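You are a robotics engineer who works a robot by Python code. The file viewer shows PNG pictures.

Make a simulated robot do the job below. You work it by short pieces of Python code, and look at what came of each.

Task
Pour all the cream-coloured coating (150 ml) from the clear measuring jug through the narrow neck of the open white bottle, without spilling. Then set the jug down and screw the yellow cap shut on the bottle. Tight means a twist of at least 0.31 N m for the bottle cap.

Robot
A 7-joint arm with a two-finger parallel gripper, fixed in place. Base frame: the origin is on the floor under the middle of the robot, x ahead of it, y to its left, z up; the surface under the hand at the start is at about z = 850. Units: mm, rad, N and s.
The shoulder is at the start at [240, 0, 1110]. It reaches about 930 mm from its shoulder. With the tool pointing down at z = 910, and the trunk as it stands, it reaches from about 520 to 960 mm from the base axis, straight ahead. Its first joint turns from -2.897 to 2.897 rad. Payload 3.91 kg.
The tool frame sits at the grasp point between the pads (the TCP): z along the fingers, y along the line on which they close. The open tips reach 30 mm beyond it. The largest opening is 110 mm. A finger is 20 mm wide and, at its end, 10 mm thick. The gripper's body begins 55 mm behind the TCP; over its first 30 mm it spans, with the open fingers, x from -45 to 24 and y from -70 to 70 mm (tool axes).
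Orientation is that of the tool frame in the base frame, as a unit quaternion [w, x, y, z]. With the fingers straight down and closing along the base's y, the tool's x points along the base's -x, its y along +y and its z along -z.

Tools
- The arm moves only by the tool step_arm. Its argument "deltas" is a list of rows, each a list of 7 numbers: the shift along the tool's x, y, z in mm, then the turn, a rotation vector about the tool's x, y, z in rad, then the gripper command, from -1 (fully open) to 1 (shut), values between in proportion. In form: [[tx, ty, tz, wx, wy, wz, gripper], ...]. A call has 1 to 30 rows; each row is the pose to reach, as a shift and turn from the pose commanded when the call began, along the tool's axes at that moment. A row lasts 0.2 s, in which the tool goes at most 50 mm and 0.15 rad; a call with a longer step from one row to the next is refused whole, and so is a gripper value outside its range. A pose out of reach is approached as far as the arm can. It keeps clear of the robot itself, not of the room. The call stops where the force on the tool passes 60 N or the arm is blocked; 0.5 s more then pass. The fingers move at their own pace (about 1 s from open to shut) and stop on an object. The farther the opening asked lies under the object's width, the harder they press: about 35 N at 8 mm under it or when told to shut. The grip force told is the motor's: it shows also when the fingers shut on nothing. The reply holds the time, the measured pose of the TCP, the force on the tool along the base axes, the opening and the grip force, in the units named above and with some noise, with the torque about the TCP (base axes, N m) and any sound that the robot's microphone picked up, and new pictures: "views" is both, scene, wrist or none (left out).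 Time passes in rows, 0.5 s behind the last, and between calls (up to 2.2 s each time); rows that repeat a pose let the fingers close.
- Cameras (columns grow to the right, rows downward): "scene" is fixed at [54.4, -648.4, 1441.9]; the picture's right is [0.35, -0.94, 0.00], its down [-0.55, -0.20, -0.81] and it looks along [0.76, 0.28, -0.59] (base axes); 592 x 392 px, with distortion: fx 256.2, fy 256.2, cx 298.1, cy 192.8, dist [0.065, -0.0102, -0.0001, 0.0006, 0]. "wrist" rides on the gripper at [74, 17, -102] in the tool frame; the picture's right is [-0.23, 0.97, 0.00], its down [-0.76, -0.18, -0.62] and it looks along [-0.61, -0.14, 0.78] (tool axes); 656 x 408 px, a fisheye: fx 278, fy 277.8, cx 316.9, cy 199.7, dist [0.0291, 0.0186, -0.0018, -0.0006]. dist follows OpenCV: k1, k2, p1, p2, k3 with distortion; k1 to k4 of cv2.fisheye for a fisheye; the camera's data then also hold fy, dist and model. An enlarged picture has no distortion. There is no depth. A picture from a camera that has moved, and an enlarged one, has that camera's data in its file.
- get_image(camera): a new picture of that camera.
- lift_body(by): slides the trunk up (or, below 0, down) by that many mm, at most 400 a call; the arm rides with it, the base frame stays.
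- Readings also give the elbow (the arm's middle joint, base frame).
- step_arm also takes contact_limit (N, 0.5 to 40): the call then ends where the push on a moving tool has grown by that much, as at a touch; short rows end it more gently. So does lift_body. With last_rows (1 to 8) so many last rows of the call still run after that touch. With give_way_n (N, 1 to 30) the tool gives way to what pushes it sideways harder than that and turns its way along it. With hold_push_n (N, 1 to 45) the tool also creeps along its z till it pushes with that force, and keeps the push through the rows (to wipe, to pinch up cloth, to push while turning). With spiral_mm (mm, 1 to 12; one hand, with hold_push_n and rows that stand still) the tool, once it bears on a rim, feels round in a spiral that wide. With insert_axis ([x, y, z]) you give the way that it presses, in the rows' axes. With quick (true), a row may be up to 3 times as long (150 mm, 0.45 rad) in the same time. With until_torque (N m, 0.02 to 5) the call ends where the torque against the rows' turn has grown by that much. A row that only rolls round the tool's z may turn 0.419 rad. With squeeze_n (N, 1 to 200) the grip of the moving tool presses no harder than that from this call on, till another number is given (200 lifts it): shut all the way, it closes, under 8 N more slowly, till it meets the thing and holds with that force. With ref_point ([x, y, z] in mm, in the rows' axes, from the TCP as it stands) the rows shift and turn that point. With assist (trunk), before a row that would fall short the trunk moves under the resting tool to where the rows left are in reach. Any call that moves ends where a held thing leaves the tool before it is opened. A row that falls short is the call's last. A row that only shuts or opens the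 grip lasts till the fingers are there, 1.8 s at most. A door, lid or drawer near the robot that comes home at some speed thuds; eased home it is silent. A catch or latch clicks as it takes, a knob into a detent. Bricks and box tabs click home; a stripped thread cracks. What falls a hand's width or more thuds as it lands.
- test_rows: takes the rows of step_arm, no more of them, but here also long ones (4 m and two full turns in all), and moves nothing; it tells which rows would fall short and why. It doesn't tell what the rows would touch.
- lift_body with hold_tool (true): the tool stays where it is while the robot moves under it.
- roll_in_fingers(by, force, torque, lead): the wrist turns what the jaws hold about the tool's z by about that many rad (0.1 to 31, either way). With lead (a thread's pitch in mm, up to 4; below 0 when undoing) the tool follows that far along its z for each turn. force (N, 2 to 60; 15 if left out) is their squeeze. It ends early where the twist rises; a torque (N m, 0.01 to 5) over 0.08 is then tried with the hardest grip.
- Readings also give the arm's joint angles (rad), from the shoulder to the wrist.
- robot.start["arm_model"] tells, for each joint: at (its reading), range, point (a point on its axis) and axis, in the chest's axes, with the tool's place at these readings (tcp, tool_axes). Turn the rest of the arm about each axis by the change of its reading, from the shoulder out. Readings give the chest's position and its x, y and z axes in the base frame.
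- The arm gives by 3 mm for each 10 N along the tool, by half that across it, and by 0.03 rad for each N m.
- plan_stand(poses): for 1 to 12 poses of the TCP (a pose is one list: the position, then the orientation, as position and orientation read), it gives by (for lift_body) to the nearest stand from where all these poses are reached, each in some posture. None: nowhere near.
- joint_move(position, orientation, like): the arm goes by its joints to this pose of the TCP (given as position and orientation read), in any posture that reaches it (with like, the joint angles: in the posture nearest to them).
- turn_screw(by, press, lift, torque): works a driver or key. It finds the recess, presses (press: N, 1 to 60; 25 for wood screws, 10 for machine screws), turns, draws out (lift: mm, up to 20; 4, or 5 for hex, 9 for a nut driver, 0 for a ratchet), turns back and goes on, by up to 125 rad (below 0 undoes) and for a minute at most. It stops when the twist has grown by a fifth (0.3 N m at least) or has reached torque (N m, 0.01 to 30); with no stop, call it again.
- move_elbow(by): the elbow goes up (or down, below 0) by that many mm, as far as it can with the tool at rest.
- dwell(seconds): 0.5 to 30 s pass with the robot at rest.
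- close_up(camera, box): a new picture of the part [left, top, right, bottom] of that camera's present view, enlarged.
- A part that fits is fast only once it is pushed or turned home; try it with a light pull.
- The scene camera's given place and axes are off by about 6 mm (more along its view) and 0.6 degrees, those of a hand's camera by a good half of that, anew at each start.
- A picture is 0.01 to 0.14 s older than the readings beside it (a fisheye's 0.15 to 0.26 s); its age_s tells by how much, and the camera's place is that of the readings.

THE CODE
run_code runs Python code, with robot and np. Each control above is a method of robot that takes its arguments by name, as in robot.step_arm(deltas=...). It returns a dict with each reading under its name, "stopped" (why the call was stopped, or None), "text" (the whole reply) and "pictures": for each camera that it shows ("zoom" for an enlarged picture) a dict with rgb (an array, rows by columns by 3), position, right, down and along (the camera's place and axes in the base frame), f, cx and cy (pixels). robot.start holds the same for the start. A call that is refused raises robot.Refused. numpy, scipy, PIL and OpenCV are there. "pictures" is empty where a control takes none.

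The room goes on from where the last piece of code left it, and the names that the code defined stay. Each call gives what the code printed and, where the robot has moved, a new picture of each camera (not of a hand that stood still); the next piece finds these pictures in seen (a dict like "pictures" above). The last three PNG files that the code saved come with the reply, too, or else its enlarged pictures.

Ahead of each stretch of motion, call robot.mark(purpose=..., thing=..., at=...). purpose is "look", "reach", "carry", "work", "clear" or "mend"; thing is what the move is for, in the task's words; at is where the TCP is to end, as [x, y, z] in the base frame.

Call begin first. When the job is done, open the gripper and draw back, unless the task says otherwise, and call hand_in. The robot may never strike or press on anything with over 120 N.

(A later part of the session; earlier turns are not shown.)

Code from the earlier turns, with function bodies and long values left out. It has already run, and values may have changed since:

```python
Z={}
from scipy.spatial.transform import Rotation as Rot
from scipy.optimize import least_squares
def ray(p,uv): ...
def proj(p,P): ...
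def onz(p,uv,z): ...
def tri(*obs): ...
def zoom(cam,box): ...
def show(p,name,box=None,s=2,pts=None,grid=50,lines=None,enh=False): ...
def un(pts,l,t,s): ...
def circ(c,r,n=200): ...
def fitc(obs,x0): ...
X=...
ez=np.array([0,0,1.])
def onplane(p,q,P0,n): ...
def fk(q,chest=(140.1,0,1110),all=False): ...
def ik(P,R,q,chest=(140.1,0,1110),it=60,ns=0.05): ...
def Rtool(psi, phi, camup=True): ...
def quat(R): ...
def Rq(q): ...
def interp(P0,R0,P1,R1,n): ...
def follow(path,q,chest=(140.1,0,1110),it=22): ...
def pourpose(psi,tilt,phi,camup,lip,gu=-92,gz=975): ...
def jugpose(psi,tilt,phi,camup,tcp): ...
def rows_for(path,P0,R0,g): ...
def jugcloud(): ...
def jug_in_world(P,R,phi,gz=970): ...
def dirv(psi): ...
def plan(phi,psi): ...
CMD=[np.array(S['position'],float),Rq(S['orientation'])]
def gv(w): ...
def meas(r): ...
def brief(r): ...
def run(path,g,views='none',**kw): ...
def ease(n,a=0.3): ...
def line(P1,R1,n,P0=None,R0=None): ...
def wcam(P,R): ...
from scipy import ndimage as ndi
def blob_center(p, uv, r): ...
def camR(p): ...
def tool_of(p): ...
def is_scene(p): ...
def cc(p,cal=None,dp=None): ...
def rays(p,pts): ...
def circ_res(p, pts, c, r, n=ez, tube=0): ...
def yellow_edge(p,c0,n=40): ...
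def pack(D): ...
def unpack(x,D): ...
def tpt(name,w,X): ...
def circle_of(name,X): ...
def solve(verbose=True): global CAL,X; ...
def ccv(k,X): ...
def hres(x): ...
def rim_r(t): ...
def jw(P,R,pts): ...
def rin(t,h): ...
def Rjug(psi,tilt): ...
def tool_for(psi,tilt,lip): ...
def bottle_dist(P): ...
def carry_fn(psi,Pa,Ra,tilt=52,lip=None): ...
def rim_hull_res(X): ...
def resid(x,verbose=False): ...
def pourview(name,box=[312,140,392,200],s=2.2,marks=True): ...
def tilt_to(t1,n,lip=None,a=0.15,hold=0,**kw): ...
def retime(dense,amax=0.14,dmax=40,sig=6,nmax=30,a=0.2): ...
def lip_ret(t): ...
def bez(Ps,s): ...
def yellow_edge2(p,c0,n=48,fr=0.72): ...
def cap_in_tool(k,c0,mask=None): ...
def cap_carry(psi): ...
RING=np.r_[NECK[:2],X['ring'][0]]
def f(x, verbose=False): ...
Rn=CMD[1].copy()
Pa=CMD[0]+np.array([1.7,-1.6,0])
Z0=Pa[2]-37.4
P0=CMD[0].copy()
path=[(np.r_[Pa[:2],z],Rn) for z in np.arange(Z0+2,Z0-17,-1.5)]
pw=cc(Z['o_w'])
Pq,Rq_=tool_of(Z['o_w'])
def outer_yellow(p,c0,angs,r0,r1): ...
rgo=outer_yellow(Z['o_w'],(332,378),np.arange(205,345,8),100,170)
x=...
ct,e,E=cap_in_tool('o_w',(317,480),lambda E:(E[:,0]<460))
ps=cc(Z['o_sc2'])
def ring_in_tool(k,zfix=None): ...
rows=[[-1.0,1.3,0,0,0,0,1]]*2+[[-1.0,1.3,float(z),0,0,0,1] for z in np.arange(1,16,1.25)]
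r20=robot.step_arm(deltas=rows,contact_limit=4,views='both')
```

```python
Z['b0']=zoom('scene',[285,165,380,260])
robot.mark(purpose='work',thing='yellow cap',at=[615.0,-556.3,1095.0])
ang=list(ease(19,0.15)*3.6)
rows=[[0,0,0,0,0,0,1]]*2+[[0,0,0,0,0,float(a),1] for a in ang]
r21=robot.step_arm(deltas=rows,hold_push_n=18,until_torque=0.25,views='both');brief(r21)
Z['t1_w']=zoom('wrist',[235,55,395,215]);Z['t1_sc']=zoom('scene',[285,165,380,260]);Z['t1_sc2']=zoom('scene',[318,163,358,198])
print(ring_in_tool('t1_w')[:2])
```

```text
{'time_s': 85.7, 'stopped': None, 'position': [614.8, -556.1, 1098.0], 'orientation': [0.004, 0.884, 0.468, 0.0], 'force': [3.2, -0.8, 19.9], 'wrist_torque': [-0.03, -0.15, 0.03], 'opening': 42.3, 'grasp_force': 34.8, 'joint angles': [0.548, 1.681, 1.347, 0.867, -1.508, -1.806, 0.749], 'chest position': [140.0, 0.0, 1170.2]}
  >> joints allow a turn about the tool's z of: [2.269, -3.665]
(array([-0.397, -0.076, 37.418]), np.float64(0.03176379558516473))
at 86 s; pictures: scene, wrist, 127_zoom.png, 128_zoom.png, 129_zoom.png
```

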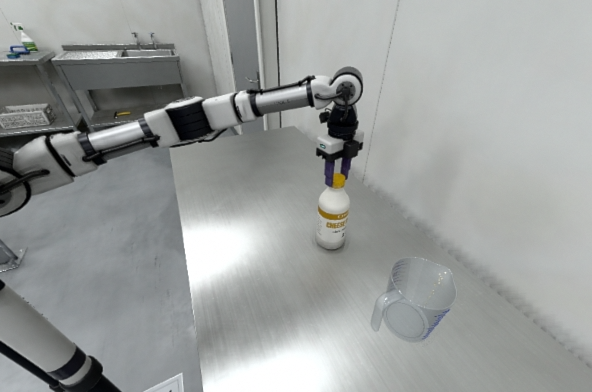

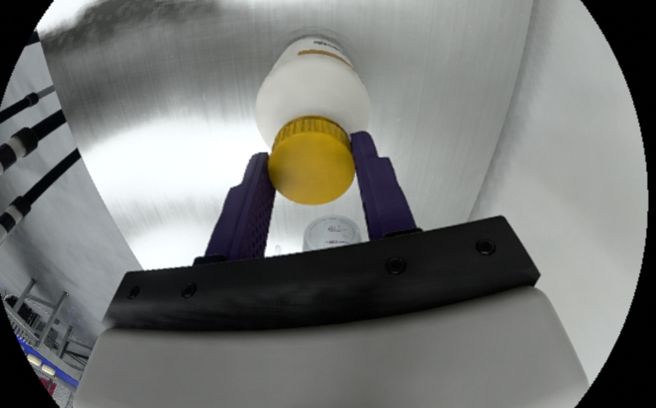

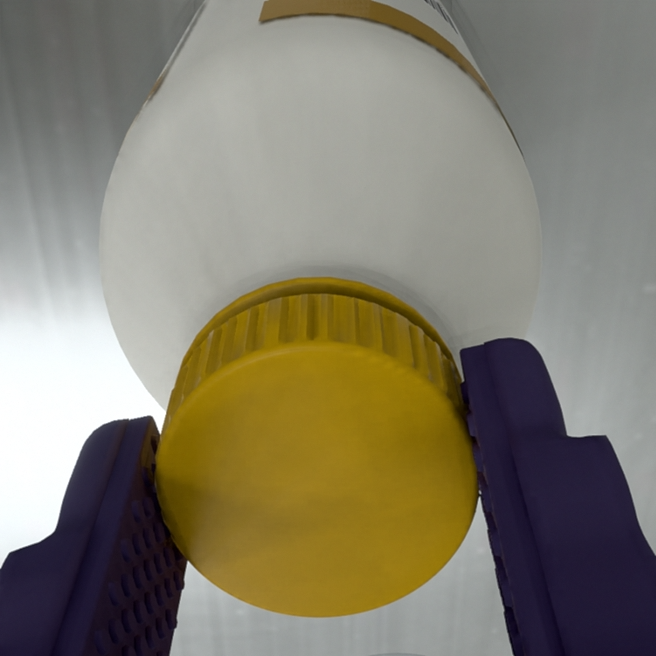

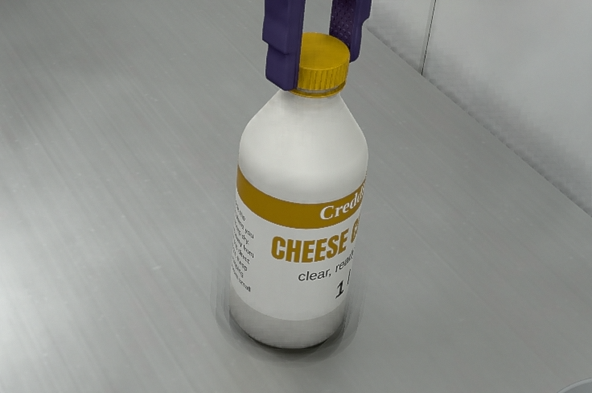

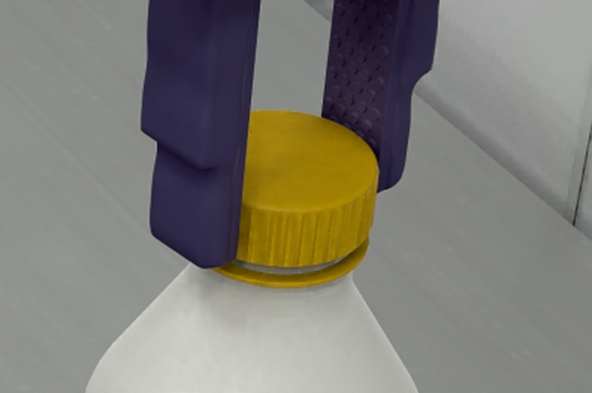

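```python
r22=robot.dwell(seconds=1);brief(r22)
```

```text
{'time_s': 86.7, 'stopped': None, 'position': [614.7, -556.1, 1098.0], 'orientation': [0.004, 0.884, 0.468, 0.001], 'force': [1.8, -1.1, 17.9], 'wrist_torque': [0.01, -0.09, 0.01], 'opening': 42.3, 'grasp_force': 35.1, 'joint angles': [0.546, 1.681, 1.347, 0.871, -1.506, -1.806, 0.747], 'chest position': [140.1, -0.1, 1170.1]}
  >> mean force: [2.68, -1.54, 18.16]
at 87 s; pictures: scene, wrist
```

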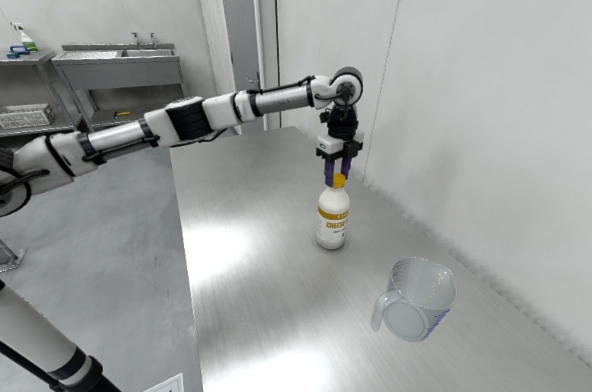

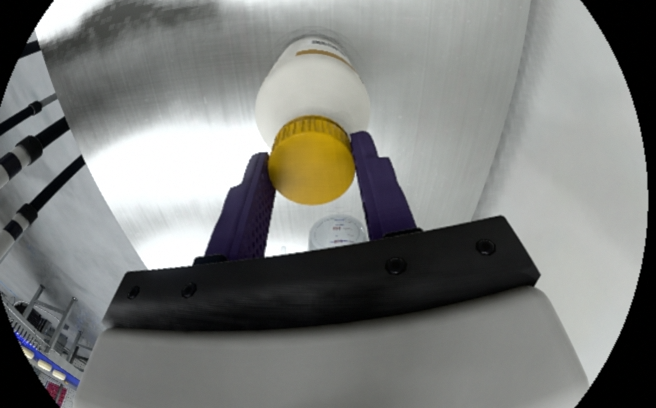

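```python
Rm_=meas(r22)[1];sh=Rm_.T@np.array([0.45,-0.25,0])
ang=ease(24,0.1)*2.1
rows=[[float(sh[0]*k),float(sh[1]*k),0,0,0,0,1] for k in (0.5,1)]+[[float(sh[0]),float(sh[1]),0,0,0,float(a),1] for a in ang]
robot.mark(purpose='work',thing='yellow cap',at=[615.0,-556.3,1096.0])
r23=robot.step_arm(deltas=rows,hold_push_n=28,until_torque=0.36,views='both');brief(r23)
Z['t2_w']=zoom('wrist',[235,55,395,215]);Z['t2_sc']=zoom('scene',[285,165,380,260]);Z['t2_sc2']=zoom('scene',[318,163,358,198])
print(ring_in_tool('t2_w')[:2],cap_in_tool('t2_w',(317,480),lambda E:(E[:,0]<460))[:2])
```

```text
{'time_s': 90.4, 'stopped': 'stopped in row 14: the torque grew by the amount asked; the commanded pose is now the measured one', 'position': [614.1, -556.6, 1096.6], 'orientation': [0.003, 1.0, -0.004, -0.002], 'force': [-1.2, 1.2, 1.5], 'wrist_torque': [0.04, 0.07, 0.02], 'opening': 42.3, 'grasp_force': 35.4, 'joint angles': [0.557, 1.665, 1.306, 0.857, -1.471, -1.827, 1.738], 'chest position': [138.3, 0.9, 1169.5]}
  >> joints allow a turn about the tool's z of: [1.222, -4.712]
  >> stopped in row 14: the torque grew by the amount asked; the commanded pose is now the measured one
(array([-0.755, -0.178, 37.726]), np.float64(0.03593403708043317)) (array([ 0.041,  0.113, 16.132]), np.float64(0.07509683544270822))
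at 90 s; pictures: scene, wrist, 134_zoom.png, 135_zoom.png, 136_zoom.png
```

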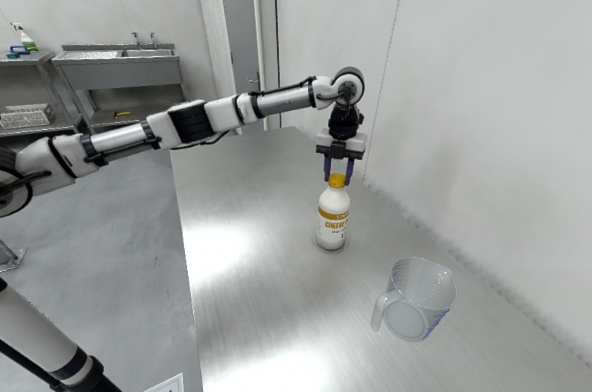

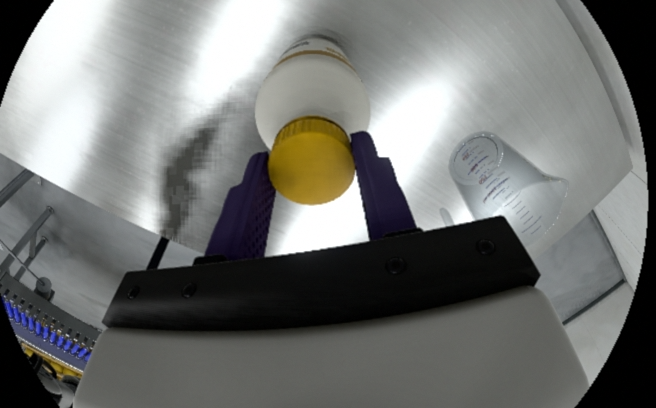

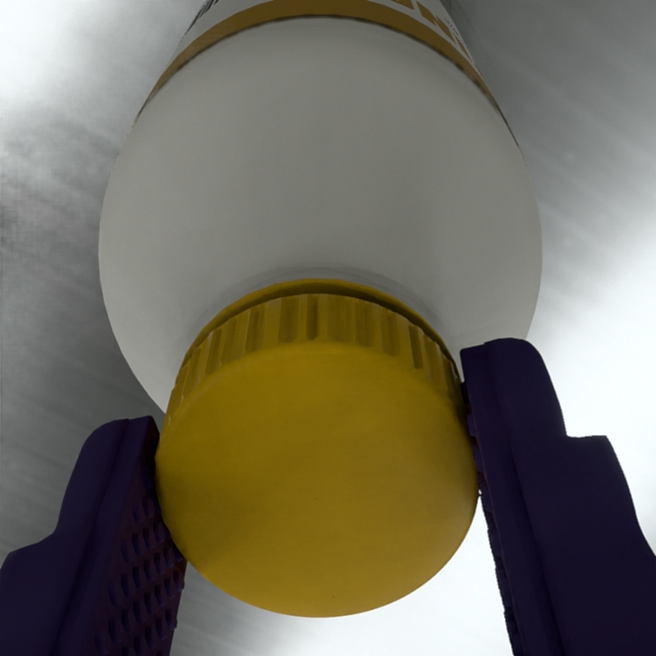

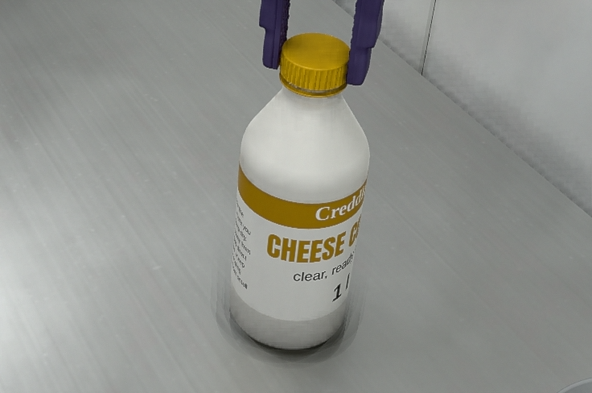

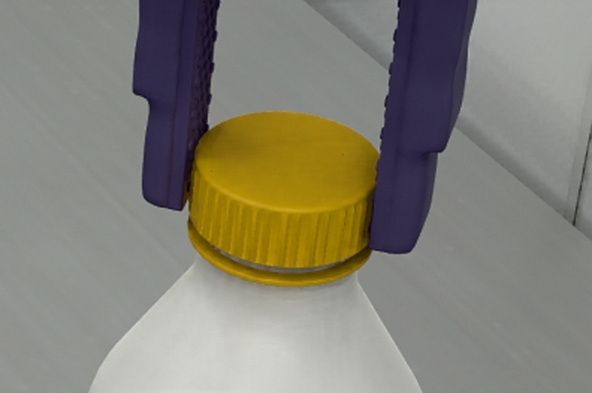

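```python
rows=[[0,0,0,0,0,0,1]]*5+[[0,0,0,0,0,float(a),1] for a in np.arange(1,11)*0.018]+[[0,0,0,0,0,0.18,1]]*2
robot.mark(purpose='work',thing='yellow cap',at=[614.5,-556.5,1096.0])
r24=robot.step_arm(deltas=rows,hold_push_n=36,until_torque=0.43,views='both');brief(r24)
print('turned',Rot.from_matrix(meas(r23)[1].T@meas(r24)[1]).as_rotvec())
Z['t3_w']=zoom('wrist',[235,55,395,215]);Z['t3_sc']=zoom('scene',[285,165,380,260]);Z['t3_sc2']=zoom('scene',[318,163,358,198])
print(ring_in_tool('t3_w')[:2],cap_in_tool('t3_w',(317,480),lambda E:(E[:,0]<460))[:2])
```

```text
{'time_s': 94.7, 'stopped': 'stopped in row 12: the torque grew by the amount asked; the commanded pose is now the measured one', 'position': [611.5, -557.5, 1097.2], 'orientation': [0.004, 0.999, -0.05, 0.0], 'force': [-1.5, 1.8, 3.3], 'wrist_torque': [0.13, 0.08, 0.04], 'opening': 42.3, 'grasp_force': 35.1, 'joint angles': [0.555, 1.656, 1.292, 0.867, -1.454, -1.833, 1.819], 'chest position': [137.9, 1.3, 1169.5]}
  >> joints allow a turn about the tool's z of: [1.047, -4.887]
  >> stopped in row 12: the torque grew by the amount asked; the commanded pose is now the measured one
turned [-0.002  0.004  0.092]
(array([-0.786, -0.156, 37.486]), np.float64(0.03632720683506344)) (array([ 0.273,  0.164, 15.728]), np.float64(0.0798846202884997))
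at 95 s; pictures: scene, wrist, 139_zoom.png, 140_zoom.png, 141_zoom.png
```

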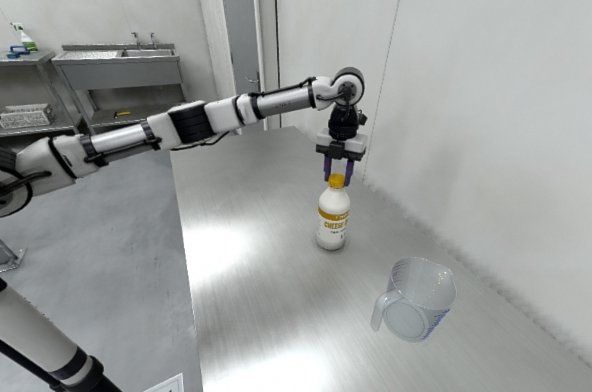

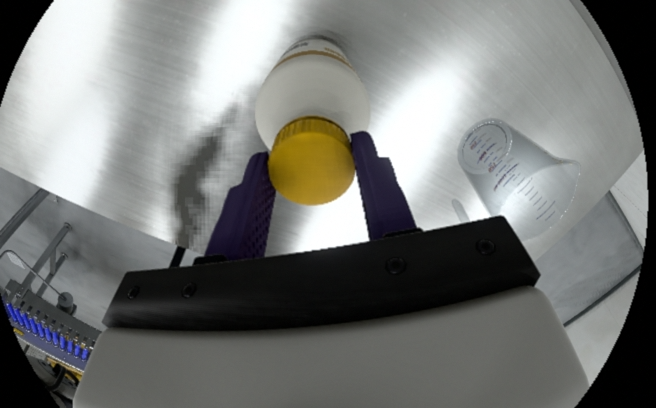

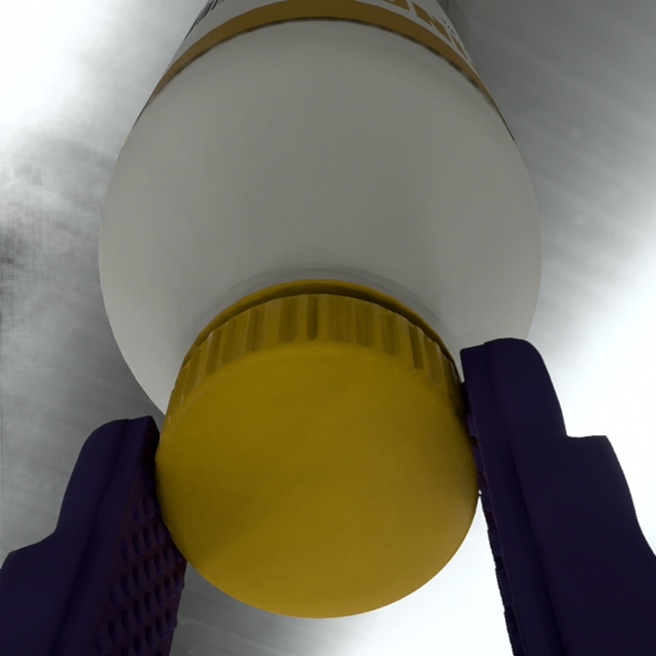

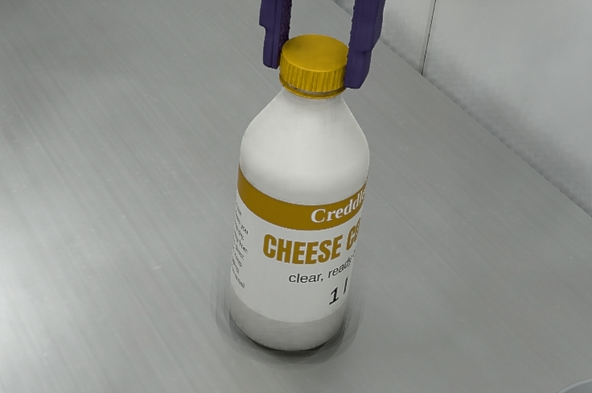

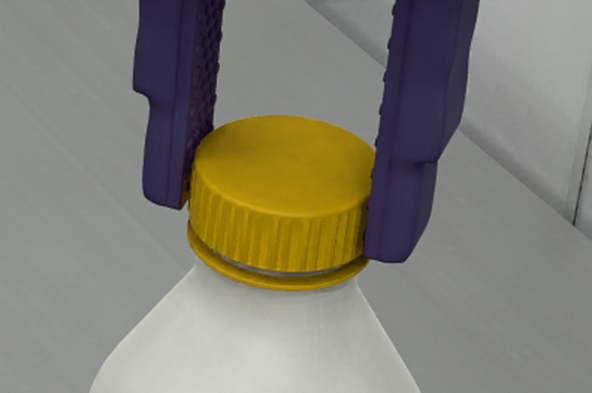

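```python
CMD[0],CMD[1]=meas(r24);P0,R0=CMD[0].copy(),CMD[1].copy()
Pend=P0+np.array([-70,75,95.])
dense=[(bez([P0,P0+ez*75,P0+ez*90,Pend],s),R0) for s in np.linspace(0,1,60)]
mv=retime(dense,dmax=28,sig=0,a=0.35)
path=[(P0,R0)]+mv;gs=[gv(72)]+list(np.linspace(gv(80),-1,len(mv)))
t=robot.test_rows(deltas=rows_for(path,P0,R0,gs))['text'];print(t,len(path));assert 'every row' in t
robot.mark(purpose='clear',thing='yellow cap',at=[float(x) for x in Pend])
r25=run(path,gs,views='both')
Z['f_bot']=zoom('scene',[285,165,380,260]);Z['f_cap']=zoom('scene',[318,163,358,198]);Z['f_tab']=zoom('scene',[250,160,480,360])
```

```text
every row is in reach 10
{'time_s': 98.0, 'stopped': None, 'position': [544.3, -482.0, 1190.2], 'orientation': [0.002, 0.999, -0.05, 0.002], 'force': [0.2, -0.3, 0.7], 'wrist_torque': [-0.02, 0.02, -0.02], 'opening': 109.7, 'grasp_force': 0.1, 'joint angles': [0.312, 1.881, 1.349, 1.316, -1.822, -1.848, 1.543], 'chest position': [138.8, 0.6, 1169.9]}
  >> joints allow a turn about the tool's z of: [1.396, -4.538]
  err [ 2.8  0.5 -2. ] [ 0.004 -0.004  0.   ]
at 98 s; pictures: scene, wrist, 145_zoom.png, 146_zoom.png, 147_zoom.png
```

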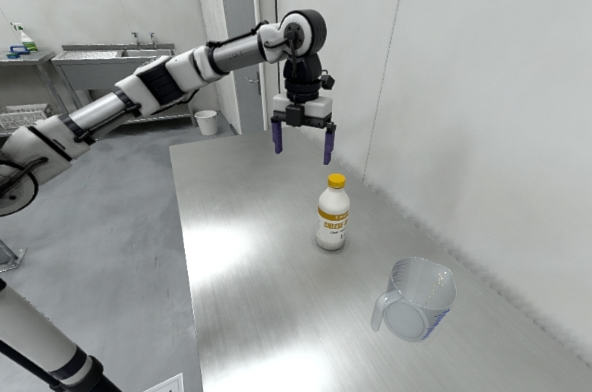

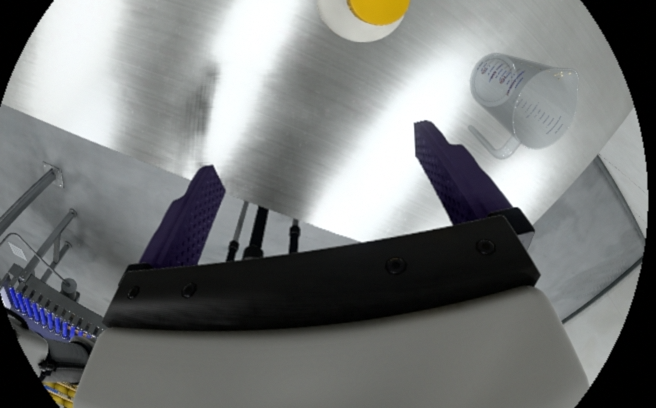

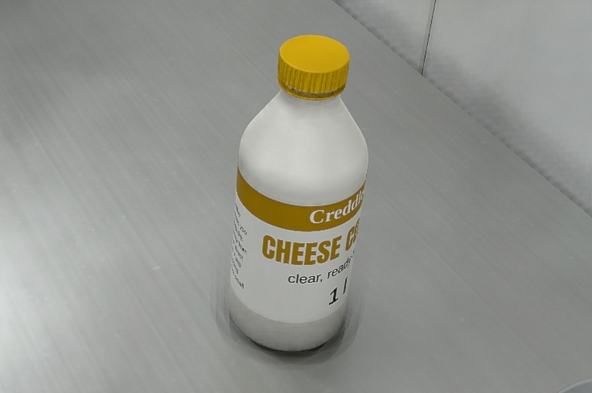

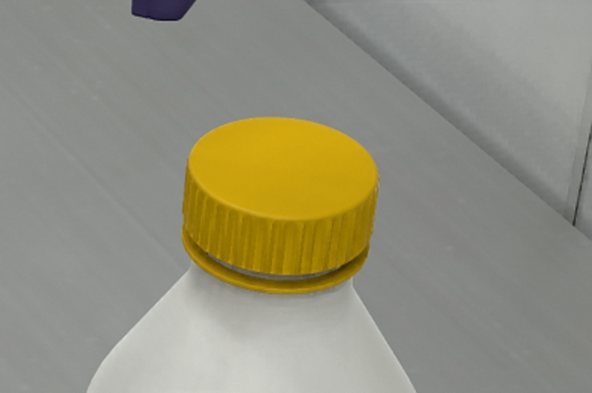

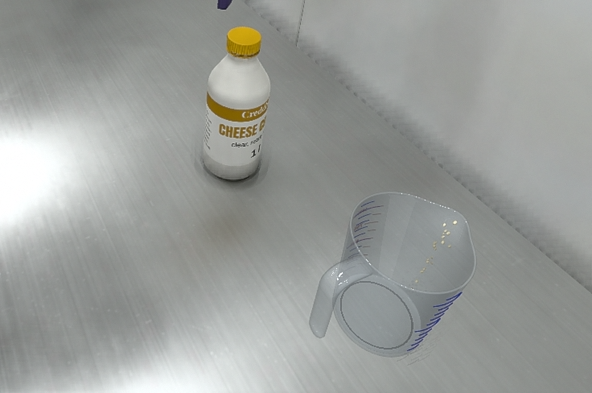

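Request:
hand_in()

```text
Handed in.
```

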